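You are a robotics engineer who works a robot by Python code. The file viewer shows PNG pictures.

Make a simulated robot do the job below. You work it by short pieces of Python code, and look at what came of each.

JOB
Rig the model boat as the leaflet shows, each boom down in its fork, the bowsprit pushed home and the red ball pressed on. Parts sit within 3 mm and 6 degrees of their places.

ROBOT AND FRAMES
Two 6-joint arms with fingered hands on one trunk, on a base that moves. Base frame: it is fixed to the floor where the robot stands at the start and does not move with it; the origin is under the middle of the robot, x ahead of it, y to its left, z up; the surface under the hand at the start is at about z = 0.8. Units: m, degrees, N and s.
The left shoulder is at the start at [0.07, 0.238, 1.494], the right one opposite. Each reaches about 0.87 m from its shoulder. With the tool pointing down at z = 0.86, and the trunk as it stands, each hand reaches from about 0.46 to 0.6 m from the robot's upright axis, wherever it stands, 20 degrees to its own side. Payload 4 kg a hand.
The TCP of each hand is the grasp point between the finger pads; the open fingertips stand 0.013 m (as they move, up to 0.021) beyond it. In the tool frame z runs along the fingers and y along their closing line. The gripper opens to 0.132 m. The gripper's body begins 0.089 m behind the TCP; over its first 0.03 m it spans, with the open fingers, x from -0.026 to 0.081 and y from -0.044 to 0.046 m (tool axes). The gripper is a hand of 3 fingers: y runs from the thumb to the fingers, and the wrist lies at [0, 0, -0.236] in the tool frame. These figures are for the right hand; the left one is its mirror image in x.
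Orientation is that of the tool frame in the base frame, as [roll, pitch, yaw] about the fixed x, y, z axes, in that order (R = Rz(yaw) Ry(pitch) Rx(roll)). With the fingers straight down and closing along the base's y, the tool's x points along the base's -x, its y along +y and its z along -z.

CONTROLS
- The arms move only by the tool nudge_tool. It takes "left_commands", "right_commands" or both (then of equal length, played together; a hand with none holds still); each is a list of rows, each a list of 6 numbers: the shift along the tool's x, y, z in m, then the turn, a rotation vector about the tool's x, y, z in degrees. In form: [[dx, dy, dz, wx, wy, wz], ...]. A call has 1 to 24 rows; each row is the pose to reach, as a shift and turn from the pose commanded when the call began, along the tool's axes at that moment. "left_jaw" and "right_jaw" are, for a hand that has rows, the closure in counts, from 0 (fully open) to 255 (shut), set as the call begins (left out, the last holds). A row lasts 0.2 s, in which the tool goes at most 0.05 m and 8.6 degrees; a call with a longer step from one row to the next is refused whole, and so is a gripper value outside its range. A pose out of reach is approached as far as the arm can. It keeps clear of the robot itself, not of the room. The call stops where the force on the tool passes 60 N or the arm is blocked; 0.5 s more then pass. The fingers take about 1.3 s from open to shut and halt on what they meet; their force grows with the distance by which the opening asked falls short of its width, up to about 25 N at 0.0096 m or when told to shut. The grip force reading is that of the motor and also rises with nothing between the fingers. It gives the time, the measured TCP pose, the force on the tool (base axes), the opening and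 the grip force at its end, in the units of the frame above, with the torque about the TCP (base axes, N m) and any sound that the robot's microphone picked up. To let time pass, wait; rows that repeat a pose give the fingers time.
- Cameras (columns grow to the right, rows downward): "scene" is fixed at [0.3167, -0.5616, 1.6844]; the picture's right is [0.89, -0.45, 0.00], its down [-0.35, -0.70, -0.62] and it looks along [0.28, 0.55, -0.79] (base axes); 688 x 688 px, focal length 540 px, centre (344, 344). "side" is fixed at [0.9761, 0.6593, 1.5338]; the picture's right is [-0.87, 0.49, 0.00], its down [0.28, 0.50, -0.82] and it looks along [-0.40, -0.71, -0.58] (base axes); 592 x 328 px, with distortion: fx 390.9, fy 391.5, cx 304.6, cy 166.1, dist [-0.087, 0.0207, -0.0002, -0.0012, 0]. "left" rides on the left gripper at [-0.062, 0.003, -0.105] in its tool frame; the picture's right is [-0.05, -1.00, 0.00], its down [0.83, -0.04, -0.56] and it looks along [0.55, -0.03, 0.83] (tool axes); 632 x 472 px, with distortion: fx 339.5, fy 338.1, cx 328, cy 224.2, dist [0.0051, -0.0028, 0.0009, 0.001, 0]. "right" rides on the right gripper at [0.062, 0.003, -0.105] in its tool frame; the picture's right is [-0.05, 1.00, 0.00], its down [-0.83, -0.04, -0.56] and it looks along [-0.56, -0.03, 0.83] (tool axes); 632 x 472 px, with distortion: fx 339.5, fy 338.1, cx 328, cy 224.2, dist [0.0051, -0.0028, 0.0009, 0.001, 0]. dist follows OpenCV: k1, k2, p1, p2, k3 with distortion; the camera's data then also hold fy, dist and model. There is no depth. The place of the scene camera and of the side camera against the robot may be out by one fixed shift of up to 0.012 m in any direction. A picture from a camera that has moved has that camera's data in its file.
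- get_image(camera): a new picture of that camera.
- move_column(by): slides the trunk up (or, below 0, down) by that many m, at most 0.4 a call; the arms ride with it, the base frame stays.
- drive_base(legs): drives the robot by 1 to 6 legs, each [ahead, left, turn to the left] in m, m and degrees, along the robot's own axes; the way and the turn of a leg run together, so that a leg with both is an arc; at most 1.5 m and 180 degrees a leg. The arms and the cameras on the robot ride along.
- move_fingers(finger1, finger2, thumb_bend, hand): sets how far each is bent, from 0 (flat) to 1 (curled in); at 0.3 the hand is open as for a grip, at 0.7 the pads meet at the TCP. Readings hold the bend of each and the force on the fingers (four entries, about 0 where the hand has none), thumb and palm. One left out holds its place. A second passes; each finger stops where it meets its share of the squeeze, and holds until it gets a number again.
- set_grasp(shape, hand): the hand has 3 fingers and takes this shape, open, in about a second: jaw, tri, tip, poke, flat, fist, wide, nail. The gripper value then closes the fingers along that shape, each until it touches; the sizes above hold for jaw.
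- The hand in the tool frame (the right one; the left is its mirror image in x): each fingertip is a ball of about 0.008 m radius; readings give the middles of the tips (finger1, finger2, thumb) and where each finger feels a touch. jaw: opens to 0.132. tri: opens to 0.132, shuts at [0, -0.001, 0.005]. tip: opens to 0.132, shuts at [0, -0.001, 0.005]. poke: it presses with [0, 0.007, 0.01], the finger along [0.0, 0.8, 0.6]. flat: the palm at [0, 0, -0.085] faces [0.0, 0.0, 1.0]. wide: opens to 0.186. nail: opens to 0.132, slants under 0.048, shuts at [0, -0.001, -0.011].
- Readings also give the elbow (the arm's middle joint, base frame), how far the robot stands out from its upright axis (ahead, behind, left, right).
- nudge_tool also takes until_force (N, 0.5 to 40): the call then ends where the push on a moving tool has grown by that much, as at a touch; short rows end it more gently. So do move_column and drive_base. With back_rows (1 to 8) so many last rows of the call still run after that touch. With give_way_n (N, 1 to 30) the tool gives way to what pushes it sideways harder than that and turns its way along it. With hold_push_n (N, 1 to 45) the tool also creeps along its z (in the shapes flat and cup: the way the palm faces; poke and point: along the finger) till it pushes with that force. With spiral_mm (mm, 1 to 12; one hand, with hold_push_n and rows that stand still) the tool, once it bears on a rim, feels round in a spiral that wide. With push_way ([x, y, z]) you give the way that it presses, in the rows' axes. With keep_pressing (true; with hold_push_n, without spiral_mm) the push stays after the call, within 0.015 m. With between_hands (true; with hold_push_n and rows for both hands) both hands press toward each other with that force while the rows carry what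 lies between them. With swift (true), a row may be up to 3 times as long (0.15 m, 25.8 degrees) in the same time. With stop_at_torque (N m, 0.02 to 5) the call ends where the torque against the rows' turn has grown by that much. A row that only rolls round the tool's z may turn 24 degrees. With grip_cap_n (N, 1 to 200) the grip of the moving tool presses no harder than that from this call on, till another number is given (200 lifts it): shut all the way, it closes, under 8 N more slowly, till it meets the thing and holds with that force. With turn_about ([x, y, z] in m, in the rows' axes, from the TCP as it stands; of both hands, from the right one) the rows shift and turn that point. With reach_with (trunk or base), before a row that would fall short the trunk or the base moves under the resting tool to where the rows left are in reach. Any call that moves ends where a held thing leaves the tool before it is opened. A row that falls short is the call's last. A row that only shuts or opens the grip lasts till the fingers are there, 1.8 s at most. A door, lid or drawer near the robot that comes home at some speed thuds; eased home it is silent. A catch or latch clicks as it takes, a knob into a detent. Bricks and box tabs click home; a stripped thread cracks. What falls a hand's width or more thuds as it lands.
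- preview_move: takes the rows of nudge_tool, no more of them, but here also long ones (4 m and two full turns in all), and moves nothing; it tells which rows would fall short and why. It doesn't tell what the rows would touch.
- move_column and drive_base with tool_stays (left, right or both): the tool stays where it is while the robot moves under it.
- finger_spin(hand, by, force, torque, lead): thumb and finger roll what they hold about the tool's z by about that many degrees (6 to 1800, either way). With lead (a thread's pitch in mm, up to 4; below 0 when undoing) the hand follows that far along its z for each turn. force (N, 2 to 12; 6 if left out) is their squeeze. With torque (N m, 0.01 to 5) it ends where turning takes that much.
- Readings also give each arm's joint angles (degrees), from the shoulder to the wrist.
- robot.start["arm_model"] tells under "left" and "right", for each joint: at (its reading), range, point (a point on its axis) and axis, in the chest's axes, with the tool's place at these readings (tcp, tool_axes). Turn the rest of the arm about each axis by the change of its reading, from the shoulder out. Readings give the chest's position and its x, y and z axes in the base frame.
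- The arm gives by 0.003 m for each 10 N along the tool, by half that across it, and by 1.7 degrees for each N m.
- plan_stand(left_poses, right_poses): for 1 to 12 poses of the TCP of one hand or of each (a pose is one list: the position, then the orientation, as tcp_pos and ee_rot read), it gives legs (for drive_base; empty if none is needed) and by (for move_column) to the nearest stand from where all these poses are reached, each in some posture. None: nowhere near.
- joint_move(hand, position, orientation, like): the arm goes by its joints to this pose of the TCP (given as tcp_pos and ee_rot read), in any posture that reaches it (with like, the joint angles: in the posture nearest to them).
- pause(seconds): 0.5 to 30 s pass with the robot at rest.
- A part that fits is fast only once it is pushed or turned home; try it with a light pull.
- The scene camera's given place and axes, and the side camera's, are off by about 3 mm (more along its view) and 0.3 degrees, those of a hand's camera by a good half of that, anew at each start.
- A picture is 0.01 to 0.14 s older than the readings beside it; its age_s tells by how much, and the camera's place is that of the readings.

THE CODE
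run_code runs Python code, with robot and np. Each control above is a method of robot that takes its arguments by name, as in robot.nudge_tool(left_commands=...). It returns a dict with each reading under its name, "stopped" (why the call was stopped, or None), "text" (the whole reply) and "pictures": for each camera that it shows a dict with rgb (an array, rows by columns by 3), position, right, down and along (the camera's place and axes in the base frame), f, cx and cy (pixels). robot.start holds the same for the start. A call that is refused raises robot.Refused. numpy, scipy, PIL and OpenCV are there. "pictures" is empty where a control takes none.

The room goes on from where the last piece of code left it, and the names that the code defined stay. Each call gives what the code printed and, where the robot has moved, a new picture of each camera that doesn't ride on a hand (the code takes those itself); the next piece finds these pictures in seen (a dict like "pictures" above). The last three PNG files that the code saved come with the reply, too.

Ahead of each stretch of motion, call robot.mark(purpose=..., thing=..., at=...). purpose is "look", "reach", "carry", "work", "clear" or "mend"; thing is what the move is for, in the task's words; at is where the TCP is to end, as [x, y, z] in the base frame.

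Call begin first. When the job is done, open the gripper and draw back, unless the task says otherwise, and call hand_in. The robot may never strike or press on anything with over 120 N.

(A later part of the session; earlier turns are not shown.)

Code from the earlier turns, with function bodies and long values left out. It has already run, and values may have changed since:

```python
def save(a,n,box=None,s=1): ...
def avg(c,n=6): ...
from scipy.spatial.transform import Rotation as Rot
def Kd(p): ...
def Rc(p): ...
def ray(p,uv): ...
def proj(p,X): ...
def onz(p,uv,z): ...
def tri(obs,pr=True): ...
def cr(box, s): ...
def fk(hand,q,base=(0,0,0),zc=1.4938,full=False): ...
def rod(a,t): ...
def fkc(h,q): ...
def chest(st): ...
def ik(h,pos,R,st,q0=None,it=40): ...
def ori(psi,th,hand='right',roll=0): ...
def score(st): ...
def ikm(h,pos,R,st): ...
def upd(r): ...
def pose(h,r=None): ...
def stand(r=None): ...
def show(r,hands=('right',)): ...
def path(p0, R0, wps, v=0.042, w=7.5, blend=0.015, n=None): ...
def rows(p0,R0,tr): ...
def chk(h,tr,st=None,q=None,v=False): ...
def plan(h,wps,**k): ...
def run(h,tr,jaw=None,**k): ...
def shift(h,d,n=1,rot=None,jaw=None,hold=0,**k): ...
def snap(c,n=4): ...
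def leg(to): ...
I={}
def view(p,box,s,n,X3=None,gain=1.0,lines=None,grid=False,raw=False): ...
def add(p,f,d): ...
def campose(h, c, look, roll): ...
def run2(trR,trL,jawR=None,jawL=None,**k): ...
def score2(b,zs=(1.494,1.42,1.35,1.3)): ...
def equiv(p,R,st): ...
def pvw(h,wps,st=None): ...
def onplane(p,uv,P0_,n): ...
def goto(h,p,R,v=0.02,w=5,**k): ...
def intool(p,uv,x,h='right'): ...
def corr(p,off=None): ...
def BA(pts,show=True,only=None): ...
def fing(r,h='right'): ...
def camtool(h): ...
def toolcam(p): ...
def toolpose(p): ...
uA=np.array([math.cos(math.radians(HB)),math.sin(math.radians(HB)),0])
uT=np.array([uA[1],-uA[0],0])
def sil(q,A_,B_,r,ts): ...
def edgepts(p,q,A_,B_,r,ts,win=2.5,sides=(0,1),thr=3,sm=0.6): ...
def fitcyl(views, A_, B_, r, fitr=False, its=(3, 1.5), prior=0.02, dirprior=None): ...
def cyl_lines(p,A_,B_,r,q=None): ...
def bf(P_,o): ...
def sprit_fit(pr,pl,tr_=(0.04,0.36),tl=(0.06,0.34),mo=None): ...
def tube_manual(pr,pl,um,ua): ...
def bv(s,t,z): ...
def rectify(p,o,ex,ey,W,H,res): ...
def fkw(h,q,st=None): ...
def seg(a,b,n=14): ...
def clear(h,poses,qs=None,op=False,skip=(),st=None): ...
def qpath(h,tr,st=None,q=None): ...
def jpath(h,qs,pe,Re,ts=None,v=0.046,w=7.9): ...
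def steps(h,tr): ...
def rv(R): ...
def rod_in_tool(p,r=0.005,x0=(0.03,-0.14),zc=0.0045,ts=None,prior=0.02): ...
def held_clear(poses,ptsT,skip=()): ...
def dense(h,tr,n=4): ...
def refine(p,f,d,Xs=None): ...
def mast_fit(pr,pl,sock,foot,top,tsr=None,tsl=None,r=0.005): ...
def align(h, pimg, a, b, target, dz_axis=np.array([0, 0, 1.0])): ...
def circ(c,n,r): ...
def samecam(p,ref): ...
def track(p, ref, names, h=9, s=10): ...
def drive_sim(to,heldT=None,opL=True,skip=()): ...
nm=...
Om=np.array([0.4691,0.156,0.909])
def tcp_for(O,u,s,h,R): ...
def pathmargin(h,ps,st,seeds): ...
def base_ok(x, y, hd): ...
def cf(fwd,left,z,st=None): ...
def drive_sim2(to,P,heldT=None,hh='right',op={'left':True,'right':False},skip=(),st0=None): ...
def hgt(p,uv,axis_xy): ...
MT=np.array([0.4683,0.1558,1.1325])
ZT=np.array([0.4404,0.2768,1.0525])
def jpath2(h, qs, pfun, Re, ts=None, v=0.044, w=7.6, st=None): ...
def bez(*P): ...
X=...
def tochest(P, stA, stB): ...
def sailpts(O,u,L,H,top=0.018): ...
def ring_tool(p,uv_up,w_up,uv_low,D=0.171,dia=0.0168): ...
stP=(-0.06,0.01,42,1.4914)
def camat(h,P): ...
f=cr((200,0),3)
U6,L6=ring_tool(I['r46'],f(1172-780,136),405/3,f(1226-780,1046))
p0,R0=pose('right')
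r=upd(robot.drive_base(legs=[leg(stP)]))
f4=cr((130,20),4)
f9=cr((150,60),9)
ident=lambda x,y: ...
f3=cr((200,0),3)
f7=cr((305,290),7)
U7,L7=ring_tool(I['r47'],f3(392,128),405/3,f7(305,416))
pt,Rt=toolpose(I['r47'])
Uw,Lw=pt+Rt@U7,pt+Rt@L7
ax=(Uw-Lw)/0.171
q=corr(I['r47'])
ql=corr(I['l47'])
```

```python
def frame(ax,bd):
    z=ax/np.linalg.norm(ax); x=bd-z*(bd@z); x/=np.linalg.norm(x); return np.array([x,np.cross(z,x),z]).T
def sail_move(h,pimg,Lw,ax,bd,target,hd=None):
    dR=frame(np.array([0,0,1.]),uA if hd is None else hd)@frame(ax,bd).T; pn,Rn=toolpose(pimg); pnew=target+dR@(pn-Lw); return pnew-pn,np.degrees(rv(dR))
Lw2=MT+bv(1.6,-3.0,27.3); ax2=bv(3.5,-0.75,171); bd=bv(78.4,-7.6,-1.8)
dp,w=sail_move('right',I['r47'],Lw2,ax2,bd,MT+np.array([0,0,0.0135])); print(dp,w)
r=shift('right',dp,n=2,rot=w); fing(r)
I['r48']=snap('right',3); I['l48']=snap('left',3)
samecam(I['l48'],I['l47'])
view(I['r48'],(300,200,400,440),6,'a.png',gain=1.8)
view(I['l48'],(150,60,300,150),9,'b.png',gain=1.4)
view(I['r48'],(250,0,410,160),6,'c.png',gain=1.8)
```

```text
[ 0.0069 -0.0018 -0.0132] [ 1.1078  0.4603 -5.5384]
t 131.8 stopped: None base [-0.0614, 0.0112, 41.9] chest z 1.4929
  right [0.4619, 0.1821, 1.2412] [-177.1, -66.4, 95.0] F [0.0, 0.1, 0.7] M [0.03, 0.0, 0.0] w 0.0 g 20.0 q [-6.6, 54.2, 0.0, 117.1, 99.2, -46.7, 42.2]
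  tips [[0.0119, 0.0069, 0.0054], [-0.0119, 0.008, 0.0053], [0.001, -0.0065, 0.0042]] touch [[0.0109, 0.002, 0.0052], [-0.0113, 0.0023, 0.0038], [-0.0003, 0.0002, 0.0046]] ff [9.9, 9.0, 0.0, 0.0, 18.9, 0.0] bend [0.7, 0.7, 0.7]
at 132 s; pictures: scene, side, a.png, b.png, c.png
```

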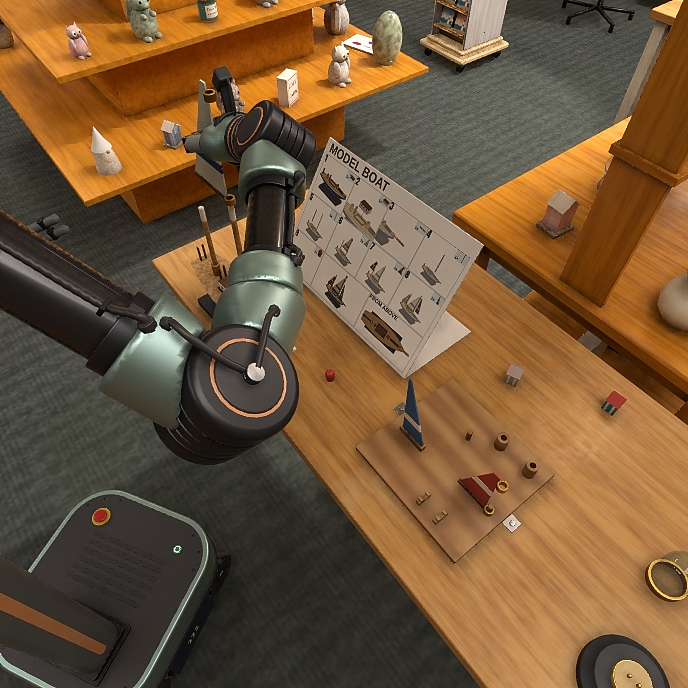

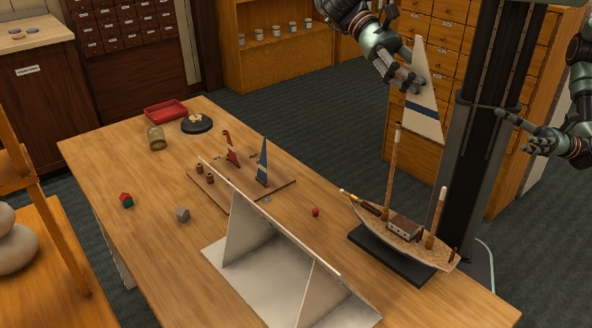

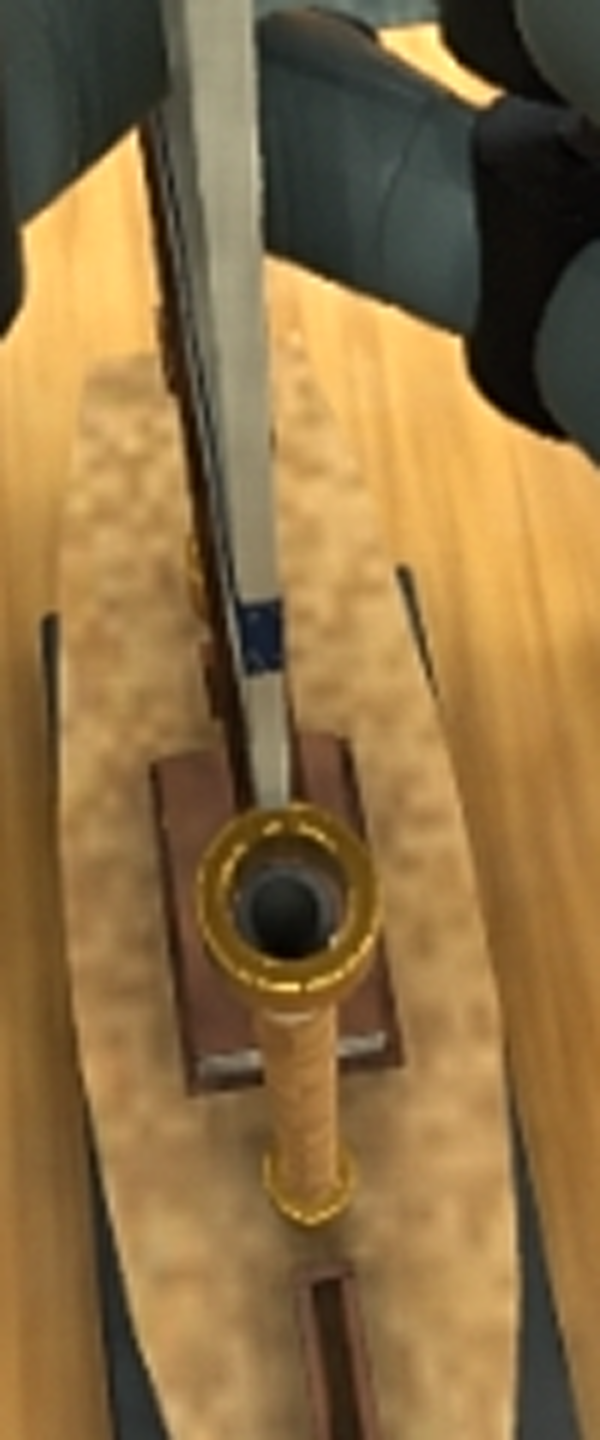

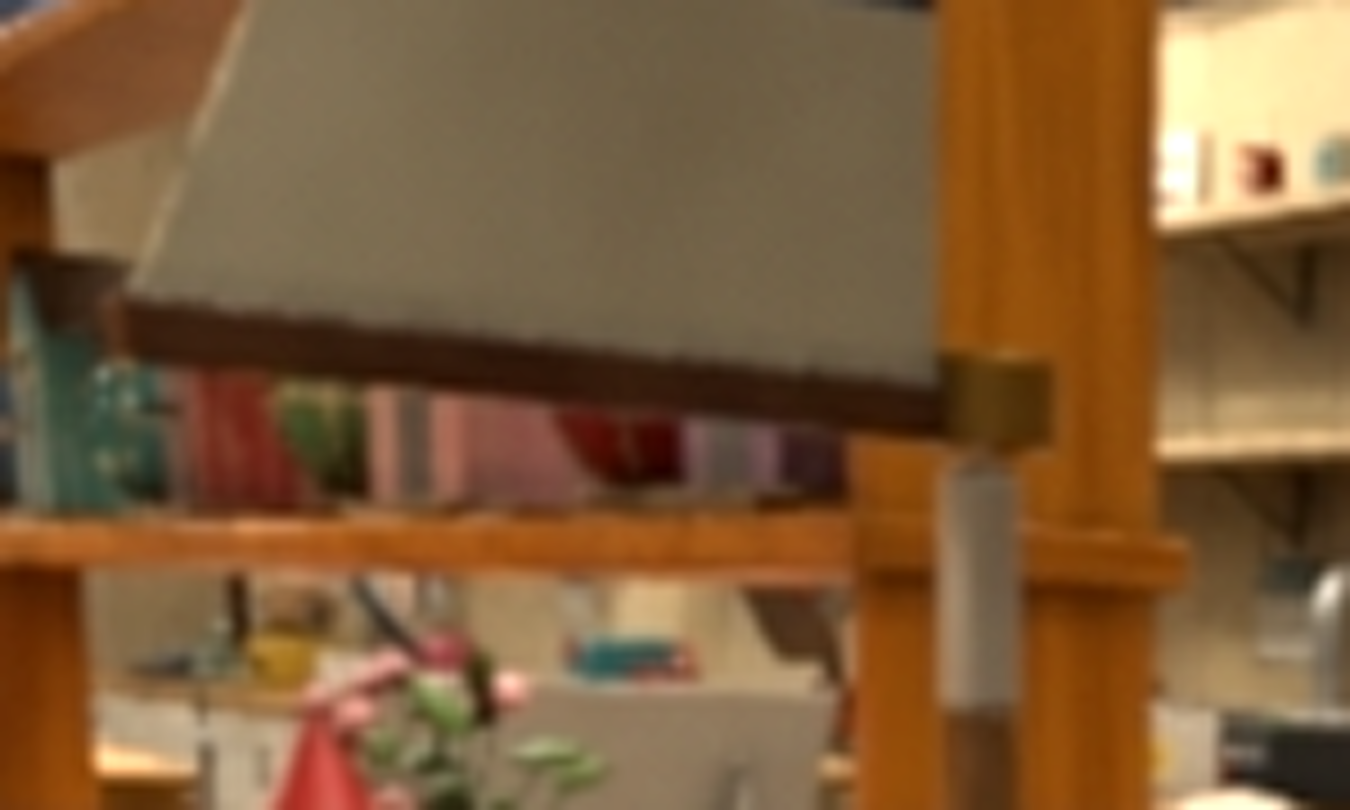

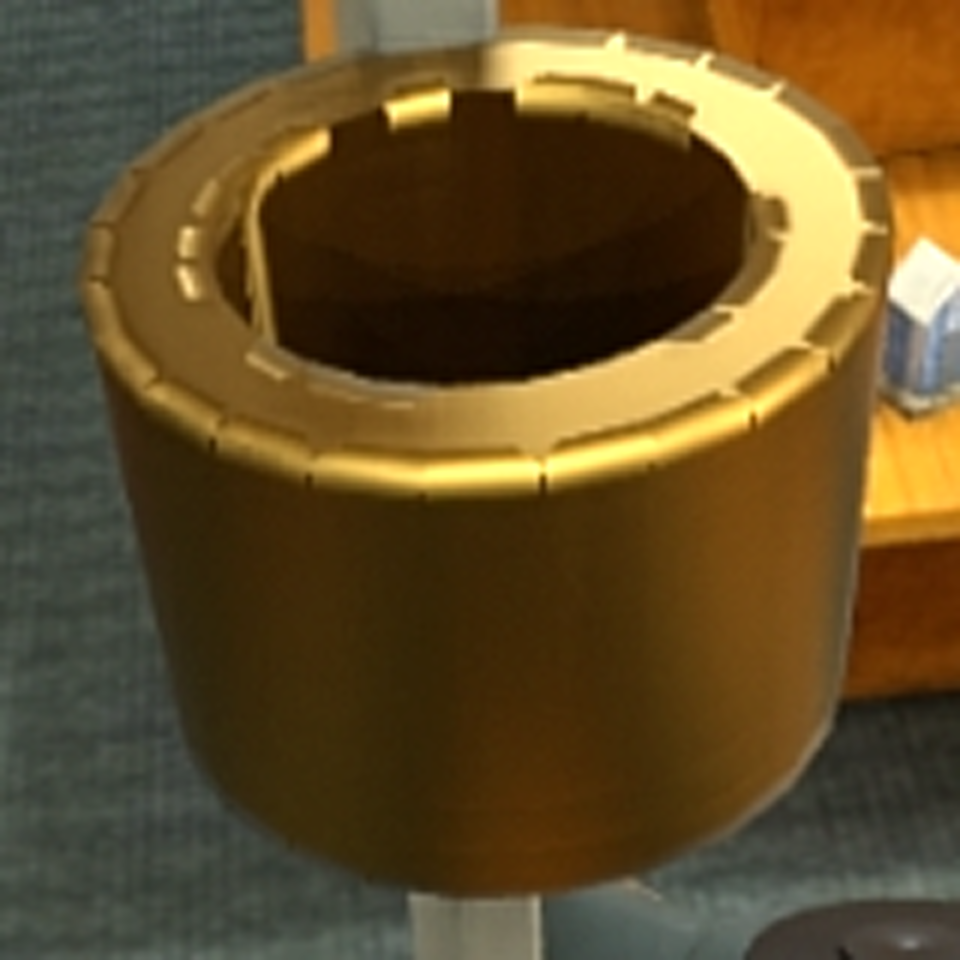

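```python
p0,R0=pose('right')
tr=[(p0+bv(0.5,-0.5,-z),R0) for z in (2,6,11,16,20)]
r=run('right',tr,until_force=2.5); fing(r)
I['r49']=snap('right',3); I['l49']=snap('left',3)
samecam(I['l49'],I['l47'])
view(I['r49'],(300,200,400,440),5,'a.png',gain=1.8)
view(I['l49'],(130,20,380,350),4,'b.png',gain=1.4)
```

```text
t 133.1 stopped: None base [-0.0614, 0.0112, 41.9] chest z 1.4929
  right [0.462, 0.1812, 1.2209] [-177.0, -66.3, 94.8] F [-1.0, 1.3, 0.6] M [-0.03, 0.02, -0.02] w 0.0 g 20.0 q [-7.5, 50.9, 0.0, 115.3, 98.0, -47.9, 39.3]
  tips [[0.0119, 0.0069, 0.0054], [-0.0119, 0.008, 0.0053], [0.001, -0.0065, 0.0042]] touch [[0.0112, 0.0017, 0.0052], [-0.0118, 0.0035, 0.0045], [0.0001, -0.0016, 0.0053]] ff [10.2, 9.9, 0.0, 0.1, 20.1, 0.0] bend [0.7, 0.7, 0.7]
at 133 s; pictures: scene, side, a.png, b.png
```

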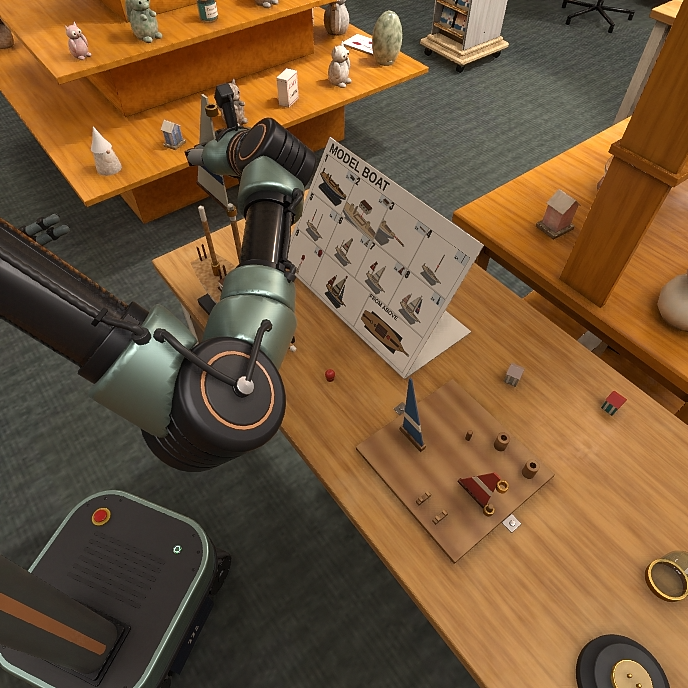

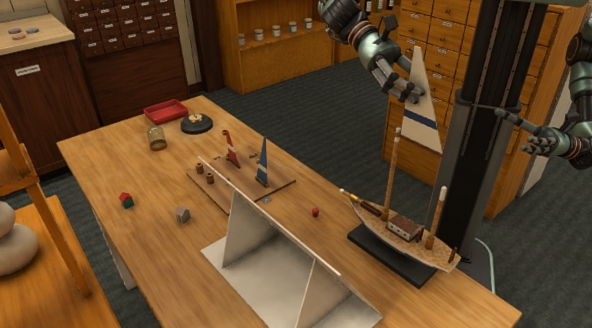

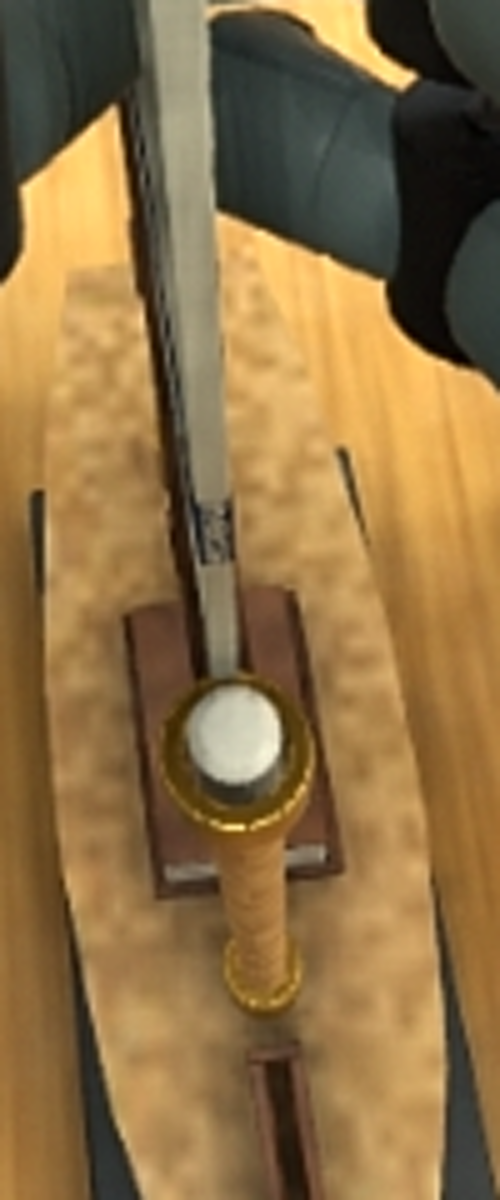

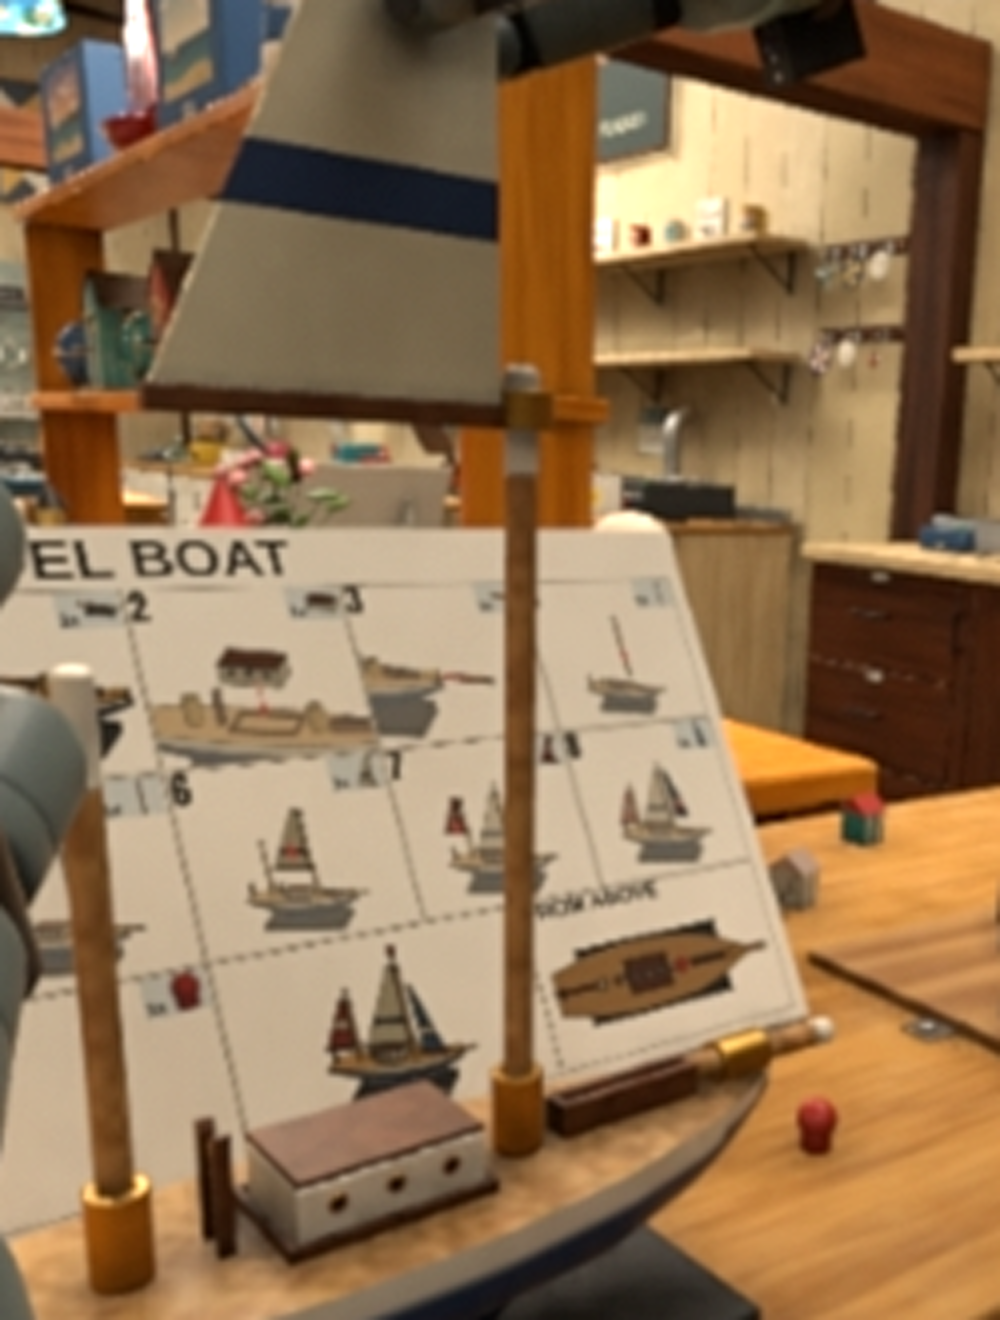

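```python
f4=cr((130,20),4)
refine(I['l49'],f4,{'sock main':(516,1070),'sock miz':(117,1184),'ZT':(71,664),'forkM1':(204,1120),'forkM2':(221,1137),'roofAN':(298,1184),'ball':(816,1116)})
ql=corr(I['l49'])
for nme,u in [('mast top',(521,365)),('ring r edge',(551,410)),('ring top',(521,391)),('ring bot',(521,429)),('boom end',(141,395)),('luff',(502,380)),('luff top',(498,100))]: print(nme,bf(onplane(ql,f4(*u),MT,uT),MT))
f5=cr((300,200),5); I['r49']['d']=np.zeros(6)
U9,L9=ring_tool(I['r49'],cr((250,0),6)(488,247),808/6,f5(238,753)); p0,R0=pose('right'); print(U9,L9,bf(R0@(U9-L9),np.zeros(3)))
tc=toolcam(I['r49']); axT=(U9-L9)/0.171
for u in [(120,100),(160,380),(192,670)]: print('boom edge',bf(R0@(onplane(tc,f5(*u),L9-axT*0.006,axT)-L9),np.zeros(3)))
# where the mast axis (top, socket) lies against the ring axis, seen by the right camera
mt=onplane(tc,f5(235,733),L9+axT*0.005,axT); so=onplane(tc,f5(263,977),L9-axT*0.216,axT); print('mast top',bf(R0@(mt-L9),np.zeros(3)),'socket vs ring axis',bf(R0@(so-(L9-axT*0.216)),np.zeros(3)))
```

```text
refine left [0.31 0.17 0.06] [-0.03  0.06 -0.01] res [ 0.2 -0.3 -0.1  0.5  0.   0.2  0.2 -0.4 -0.2 -0.6  0.   0.3  0.   0.2]
mast top [-1.6   0.    0.15]
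ring r edge [-11.76   0.   -11.83]
ring top [-1.58  0.   -7.09]
ring bot [ -1.55  -0.   -17.8 ]
boom end [103.67   0.   -15.17]
luff [ 4.67  0.   -4.48]
luff top [ 5.42  0.   68.93]
[ 0.0566  0.0032 -0.057 ] [-0.1001  0.0052  0.0116] [ -0.1    1.65 170.99]
boom edge [91.51 -3.17 -5.92]
boom edge [47.9  -2.94 -5.95]
boom edge [11.14 -3.83 -5.96]
mast top [ 1.   -0.06  5.  ] socket vs ring axis [ 0.08  2.81 -0.03]
at 133 s; pictures: none, as the robot has not moved
```

```python
p0,R0=pose('right'); Lw=p0+R0@L9
dR=frame(np.array([0,0,1.]),uA)@frame(bv(0.5,1.65,171),bv(80,0.3,0)).T
p1=Lw+dR@(p0-Lw)+bv(1.4,0.5,0); R1=dR@R0
zs=[4,12,24,38,53,68,83,98,113,127,139,146,149.5]
tr=[]
for i,z in enumerate(zs):
    k=min(1,(i+1)/3); tr.append((p0+(p1-p0)*k-np.array([0,0,z/1000]),Rot.from_rotvec(rv(dR)*k).as_matrix()@R0))
chk('right',tr)
r=run('right',tr); fing(r)
I['r50']=snap('right',3); I['l50']=snap('left',3)
samecam(I['l50'],I['l49']); track(I['l50'],I['l49'],['forkM1','roofAN','roofFF','ball','frame4','sock main','sock miz'])
view(I['r50'],(220,0,450,472),3,'a.png',gain=1.8)
view(I['l50'],(130,60,380,350),4,'b.png',gain=1.4)
view(I['l50'],(235,80,285,150),14,'c.png',gain=1.4)
```

```text
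right 13 margins [30, 31, 32, 34, 36, 38, 40, 42, 43, 41, 40, 39, 39] maxstep 3 q end [ -7.  30.   0.  93.  94. -56.  12.] elbow [ 0.2543 -0.237   1.2133] wrist [ 0.4916 -0.0325  1.1656]
t 136.0 stopped: None base [-0.0614, 0.0112, 41.9] chest z 1.4929
  right [0.4594, 0.1837, 1.0722] [-178.2, -66.5, 96.5] F [-0.8, -0.1, -0.3] M [-0.02, 0.02, 0.01] w 0.0 g 19.8 q [-7.2, 30.2, 0.0, 94.1, 93.9, -55.8, 12.9]
  tips [[0.0119, 0.0069, 0.0054], [-0.0119, 0.008, 0.0053], [0.001, -0.0065, 0.0042]] touch [[0.0113, 0.0025, 0.0045], [-0.0125, 0.0031, 0.0036], [-0.0006, 0.0007, 0.0047]] ff [10.1, 9.8, 0.0, 0.1, 20.1, 0.0] bend [0.7, 0.7, 0.7]
  tracked ['forkM1', 'roofAN', 'roofFF', 'ball', 'frame4', 'sock main', 'sock miz']
  refine left [0.38 0.17 0.05] [-0.02  0.05 -0.02] res [-0.   0.1  0.   0.1  0.   0.   0.   0.1  0.  -0.1  0.  -0.1 -0.   0.1]
at 136 s; pictures: scene, side, a.png, b.png, c.png
```

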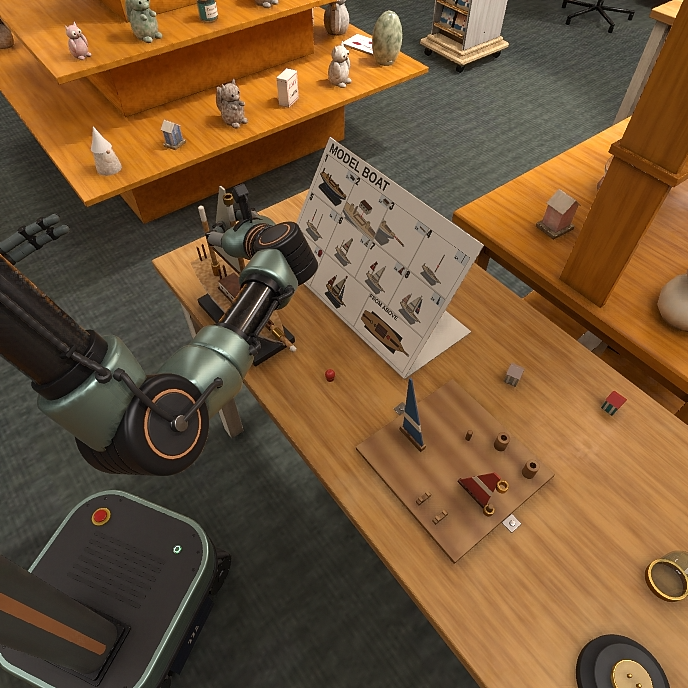

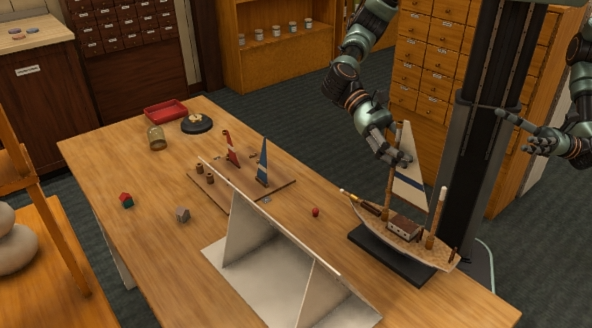

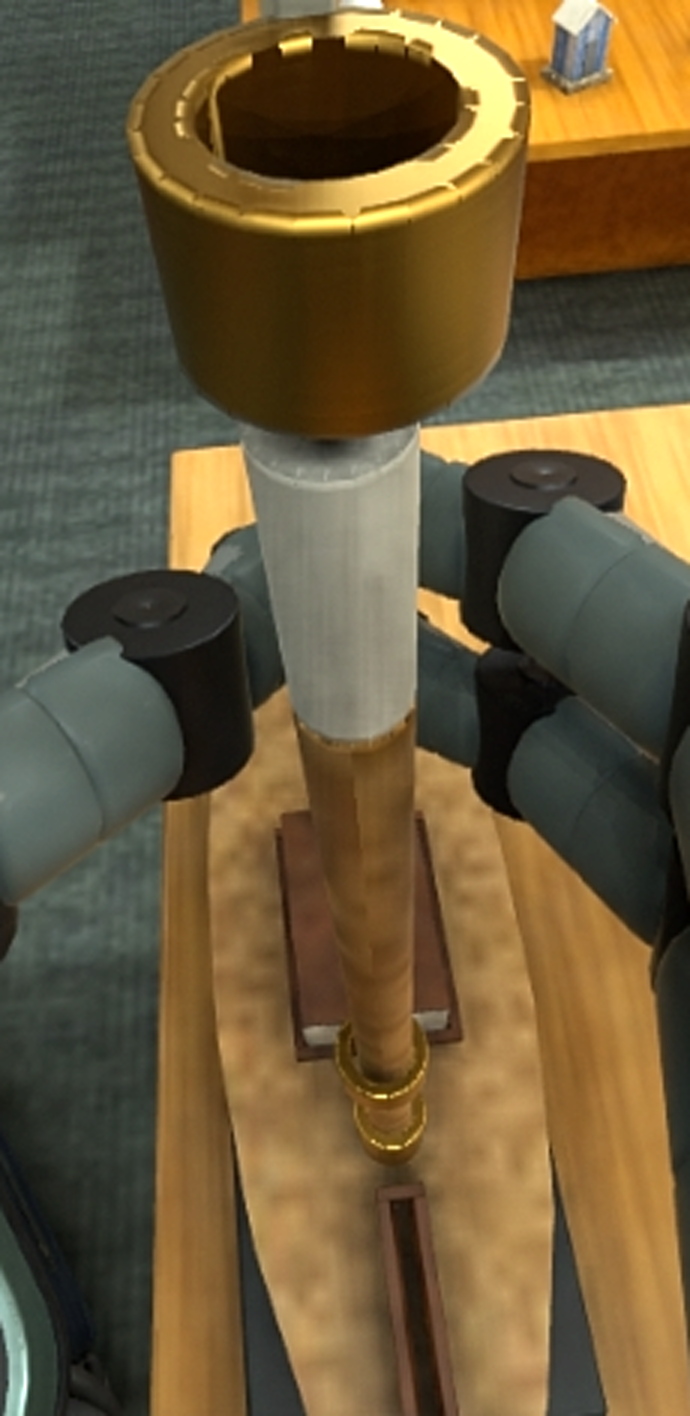

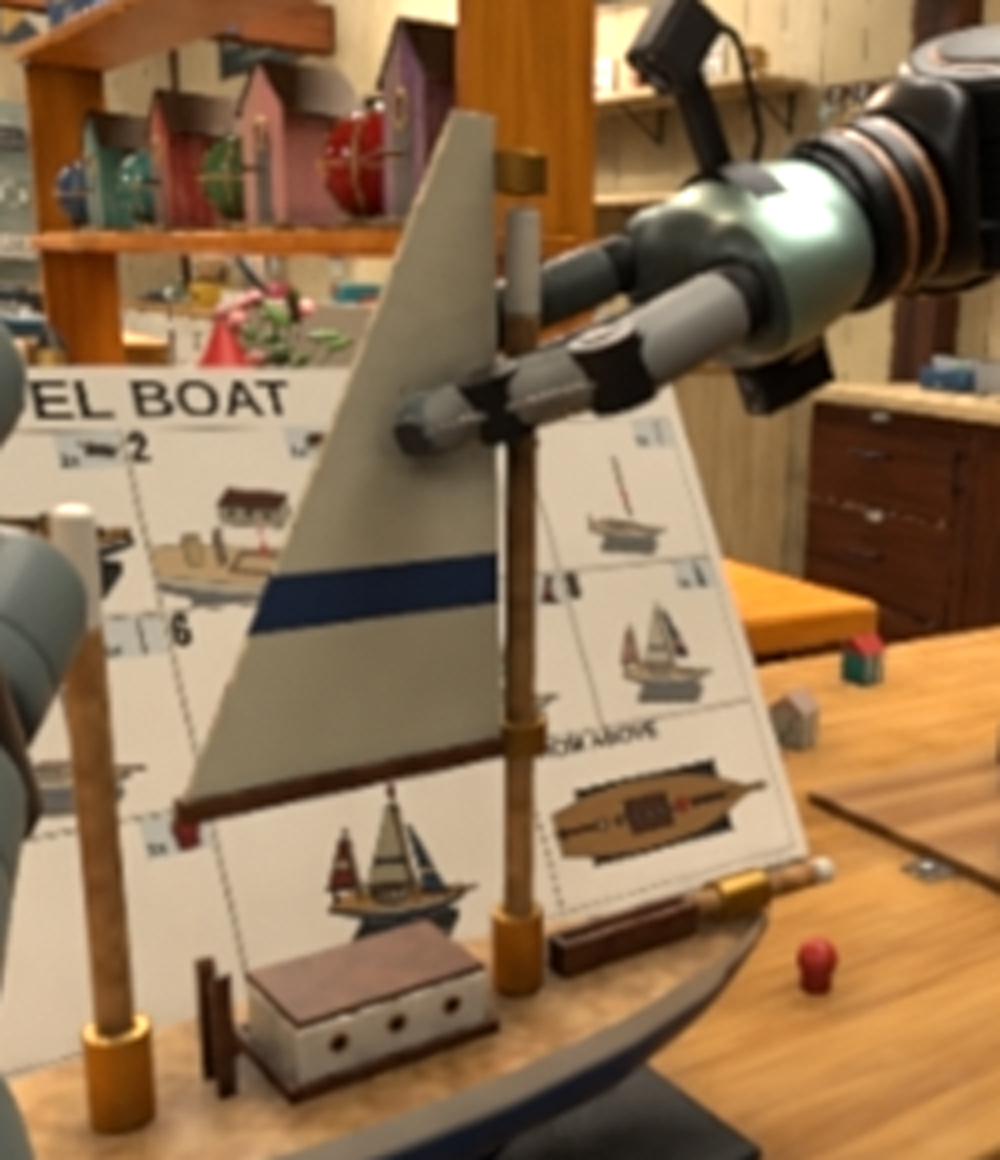

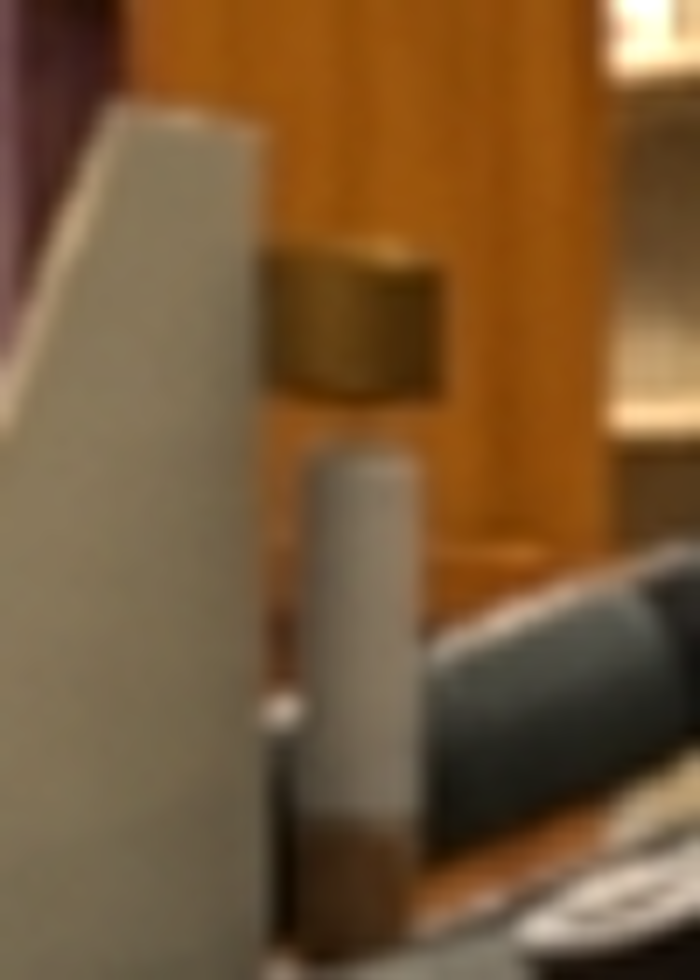

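```python
f3=cr((220,0),3); p0,R0=pose('right'); tc=toolcam(I['r50'])
U0,L0=ring_tool(I['r50'],f3(329,113),404/3,f3(383,1058)); axT=(U0-L0)/0.171; print(U0,L0,'lean',bf(R0@(U0-L0),np.zeros(3)))
a0=U0-axT*0.0165+R0.T@bv(-1.7,-0.9,0); b0=L0.copy()
a_,b_,rr,_=fitcyl([(I['r50'],tc,np.r_[np.linspace(0.01,0.17,16),np.linspace(0.25,0.8,20)],(0,1))],a0,b0,0.0049,its=(4,2),prior=0.003)
print('mast top vs ring axis',bf(R0@(a_-(U0-axT*0.0165)),np.zeros(3)),'at low ring',bf(R0@(b_-L0),np.zeros(3)))
view(I['r50'],(220,0,450,472),3,'a.png',gain=1.8,raw=True)
q=dict(I['r50']); q.update({k:tc[k] for k in ('position','right','down','along')})
view(q,(220,0,450,400),3,'a.png',gain=1.8,raw=True,lines=[circ(U0,axT,0.0084),circ(U0-axT*0.0105,axT,0.0084),circ(L0,axT,0.0084),circ(a_,axT,0.0049)]+sil(tc,a_,b_,0.0049,np.linspace(0,1,6)))
ql=corr(I['l50']); f14=cr((235,80),14)
for nme,u in [('mast top',(362,445)),('ring r',(443,330)),('luff',(265,450))]: print(nme,bf(onplane(ql,f14(*u),MT,uT),MT))
```

```text
[ 0.0569  0.0031 -0.0568] [-0.1003  0.0052  0.0104] lean [  1.05   0.1  171.  ]
  fit n [62] mad px 0.09 r 4.9
mast top vs ring axis [-1.37 -1.09  0.  ] at low ring [2.88 0.85 0.02]
mast top [-2.18  0.   -0.16]
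ring r [-9.94 -0.    9.64]
luff [ 6.91 -0.   -1.27]
at 136 s; pictures: a.png
```

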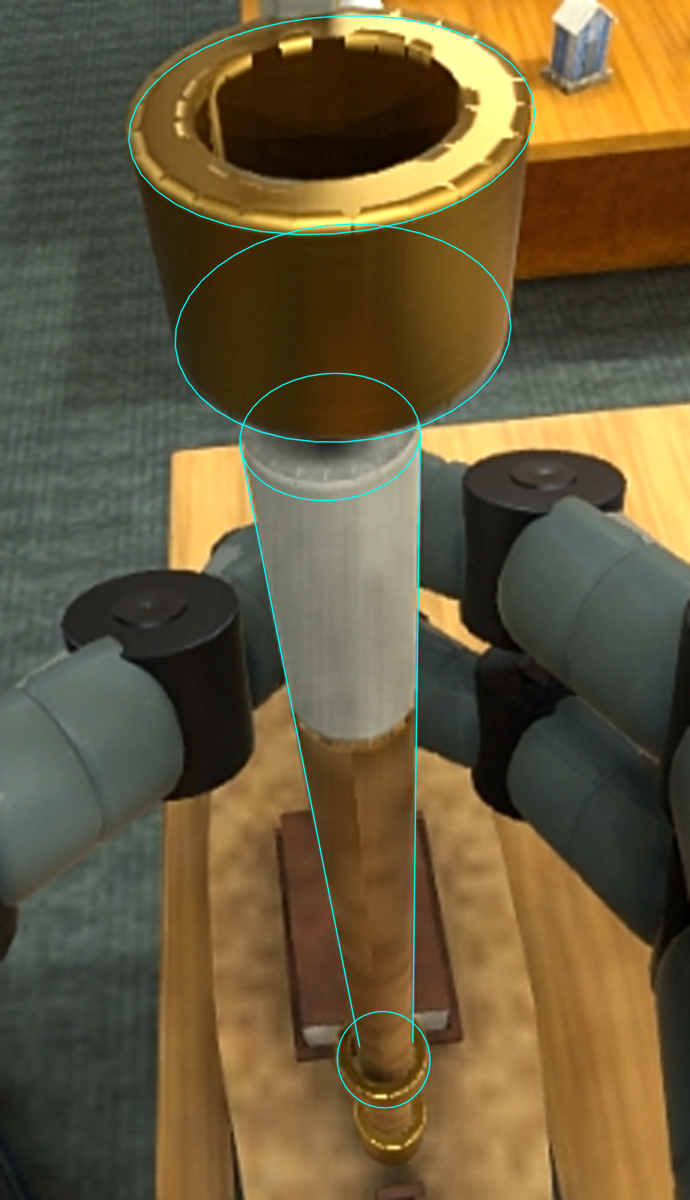

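```python
Lw=p0+R0@L0
dR=frame(bv(-0.6,-1.0,171),uA)@frame(bv(1.05,0.1,171),uA).T
p1=Lw+dR@(p0-Lw)+bv(0.3,0.0,0); R1=dR@R0
tr=[(p1-np.array([0,0,z/1000]),R1) for z in (1.5,4.5,9,14,19,24,29,34,39,42)]
r=run('right',tr,until_force=2.5); fing(r)
I['r51']=snap('right',3); I['l51']=snap('left',3); I['d51']=snap('side',4)
samecam(I['l51'],I['l50']); track(I['l51'],I['l50'],['forkM1','roofAN','roofFF','ball','frame4','sock miz'])
view(I['r51'],(220,0,450,472),3,'a.png',gain=1.8)
view(I['l51'],(130,60,380,350),4,'b.png',gain=1.4)
view(I['d51'],(370,170,470,270),10,'c.png',gain=1.4)
```

```text
t 138.5 stopped: None base [-0.0614, 0.0112, 41.9] chest z 1.4921
  right [0.4608, 0.1826, 1.0288] [-178.8, -66.9, 97.0] F [0.3, 0.0, -0.9] M [-0.01, 0.01, -0.02] w 0.0 g 19.7 q [-5.6, 26.2, 0.0, 85.3, 95.2, -57.0, 3.7]
  tips [[0.0119, 0.0069, 0.0054], [-0.0119, 0.008, 0.0053], [0.001, -0.0065, 0.0042]] touch [[0.011, 0.0015, 0.0046], [-0.0119, 0.0029, 0.004], [0.0001, 0.0002, 0.0053]] ff [10.2, 9.9, 0.1, 0.0, 20.0, 0.0] bend [0.7, 0.7, 0.7]
  tracked ['roofAN', 'roofFF', 'ball', 'frame4', 'sock miz']
  refine left [0.37 0.21 0.02] [-0.02  0.05 -0.02] res [ 0.   0.1  0.1 -0.1 -0.   0.   0.   0.   0.   0. ]
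at 139 s; pictures: scene, side, a.png, b.png, c.png
```

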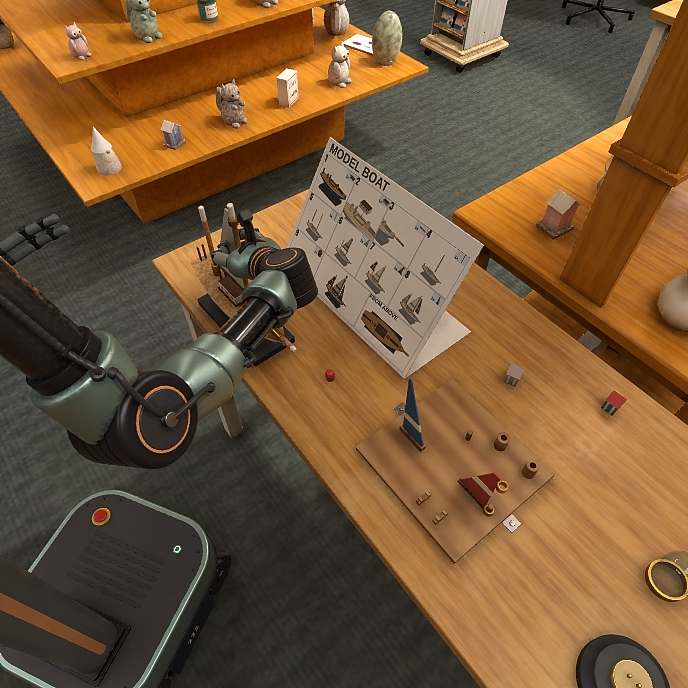

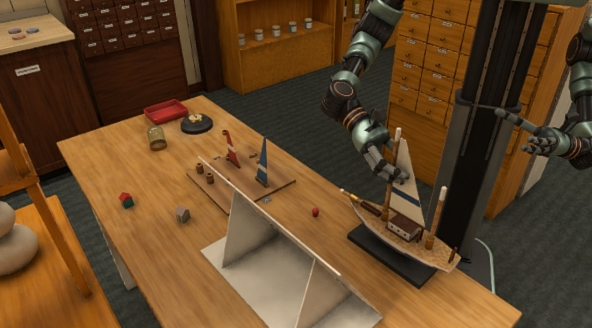

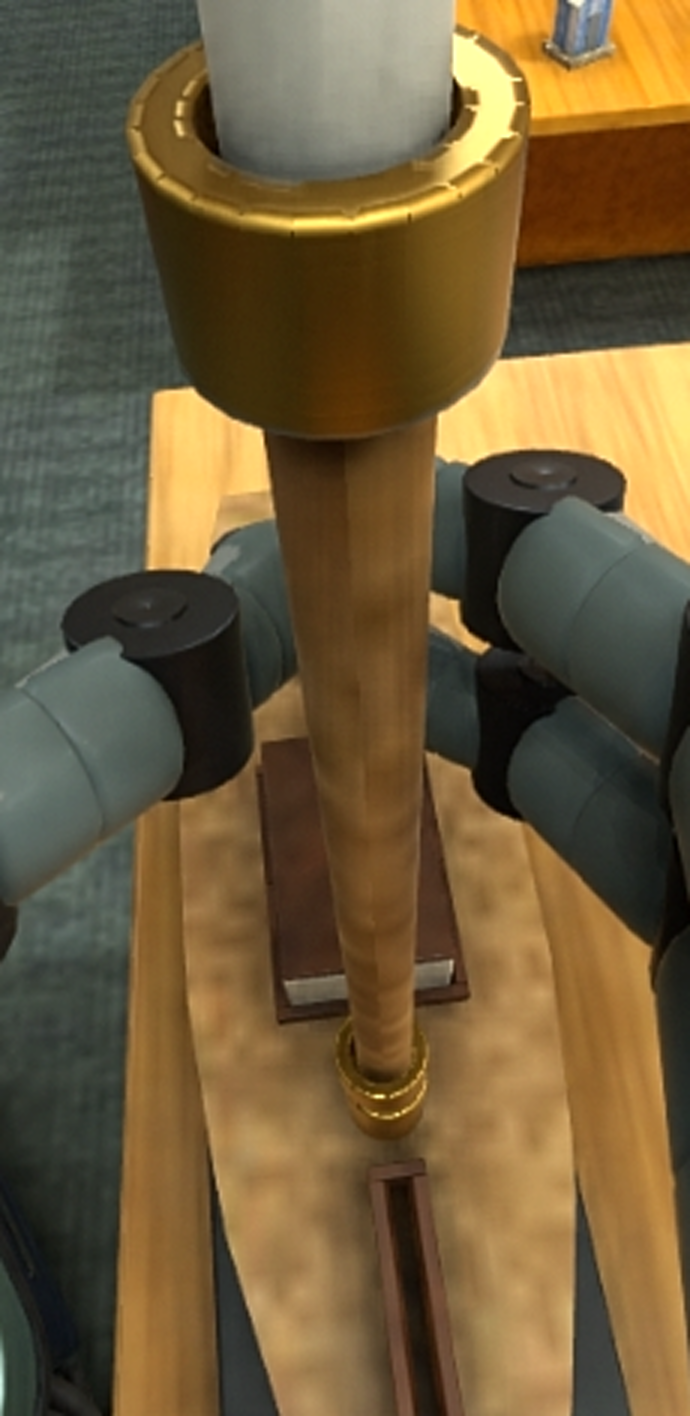

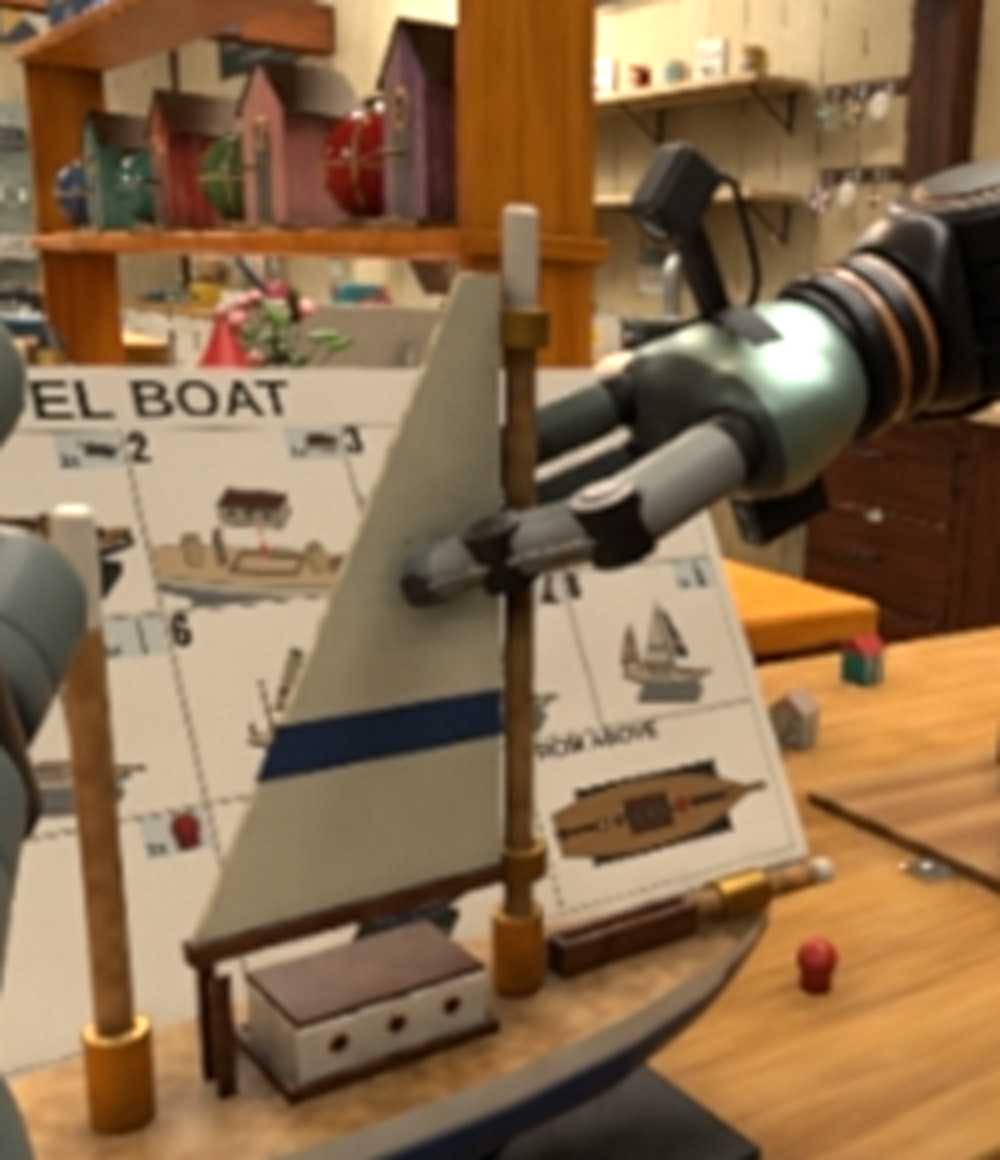

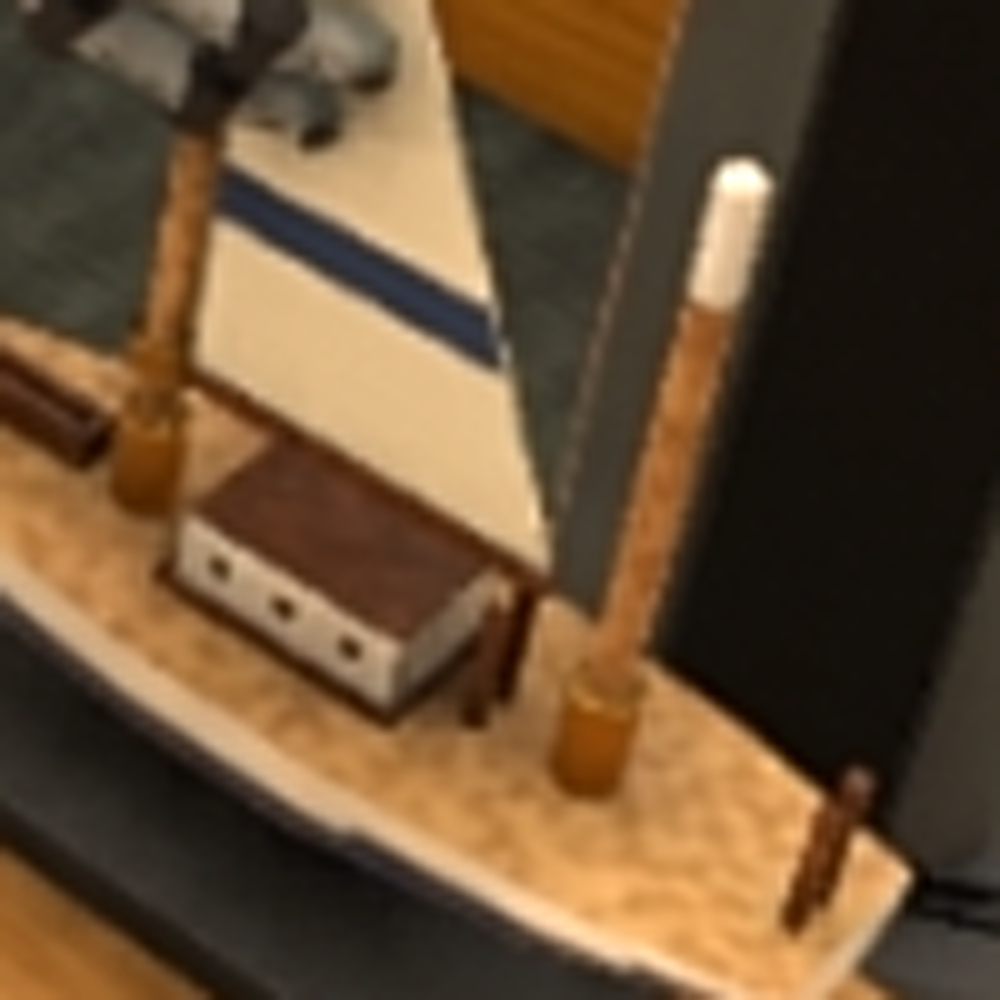

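```python
p9,R9=pose('right',I['r49']['rd']); tc9=toolcam(I['r49']); ax9=(U9-L9)/0.171
e=[onplane(tc9,f5(*u),L9-ax9*0.006,ax9) for u in [(120,100),(192,670)]]; bT=(e[0]-e[1])/np.linalg.norm(e[0]-e[1]); eT=e[0]+R9.T@uT*0.0033
f3=cr((220,0),3)
refine(I['r51'],f3,{'roofFF':(454,958),'frame1':(468,996),'frame3':(278,1020),'sock main':(386,1082),'slotAN':(372,1166),'slotAF':(424,1161),'roofAN':(263,743)})
pt,Rt=toolpose(I['r51']); p0,R0=pose('right')
print('boom dir',bf(R0@bT,np.zeros(3)),bf(Rt@bT,np.zeros(3)),'boom point',bf(pt+Rt@eT,Om),'low ring',bf(pt+Rt@L0,Om),'fork mid',bf((X['forkM1']+X['forkM2'])/2,Om))
ql=corr(I['l51']); f4=cr((130,60),4)
for nme,u in [('ring top',(520,849)),('ring bot',(520,880)),('boom end',(188,954)),('boom root',(503,878))]: print(nme,bf(onplane(ql,f4(*u),Om,uT),Om))
```

```text
refine right [-0.65 -0.04  0.4 ] [ 0.01 -0.03  0.01] res [ 1.   0.6 -0.4 -0.6  1.1 -1.4 -0.3 -3.4 -0.5  0.2  0.3  0.4 -0.2  0.6]
boom dir [999.96  -1.52   9.32] [999.96  -3.05   8.66] boom point [90.56 -1.22 17.79] low ring [-2.16 -0.48 23.21] fork mid [98.04  0.19 10.09]
ring top [-1.13 -0.   21.67]
ring bot [-1.1   0.   10.62]
boom end [104.46  -0.    15.96]
boom root [ 5.24  0.   12.99]
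at 139 s; pictures: none, as the robot has not moved
```

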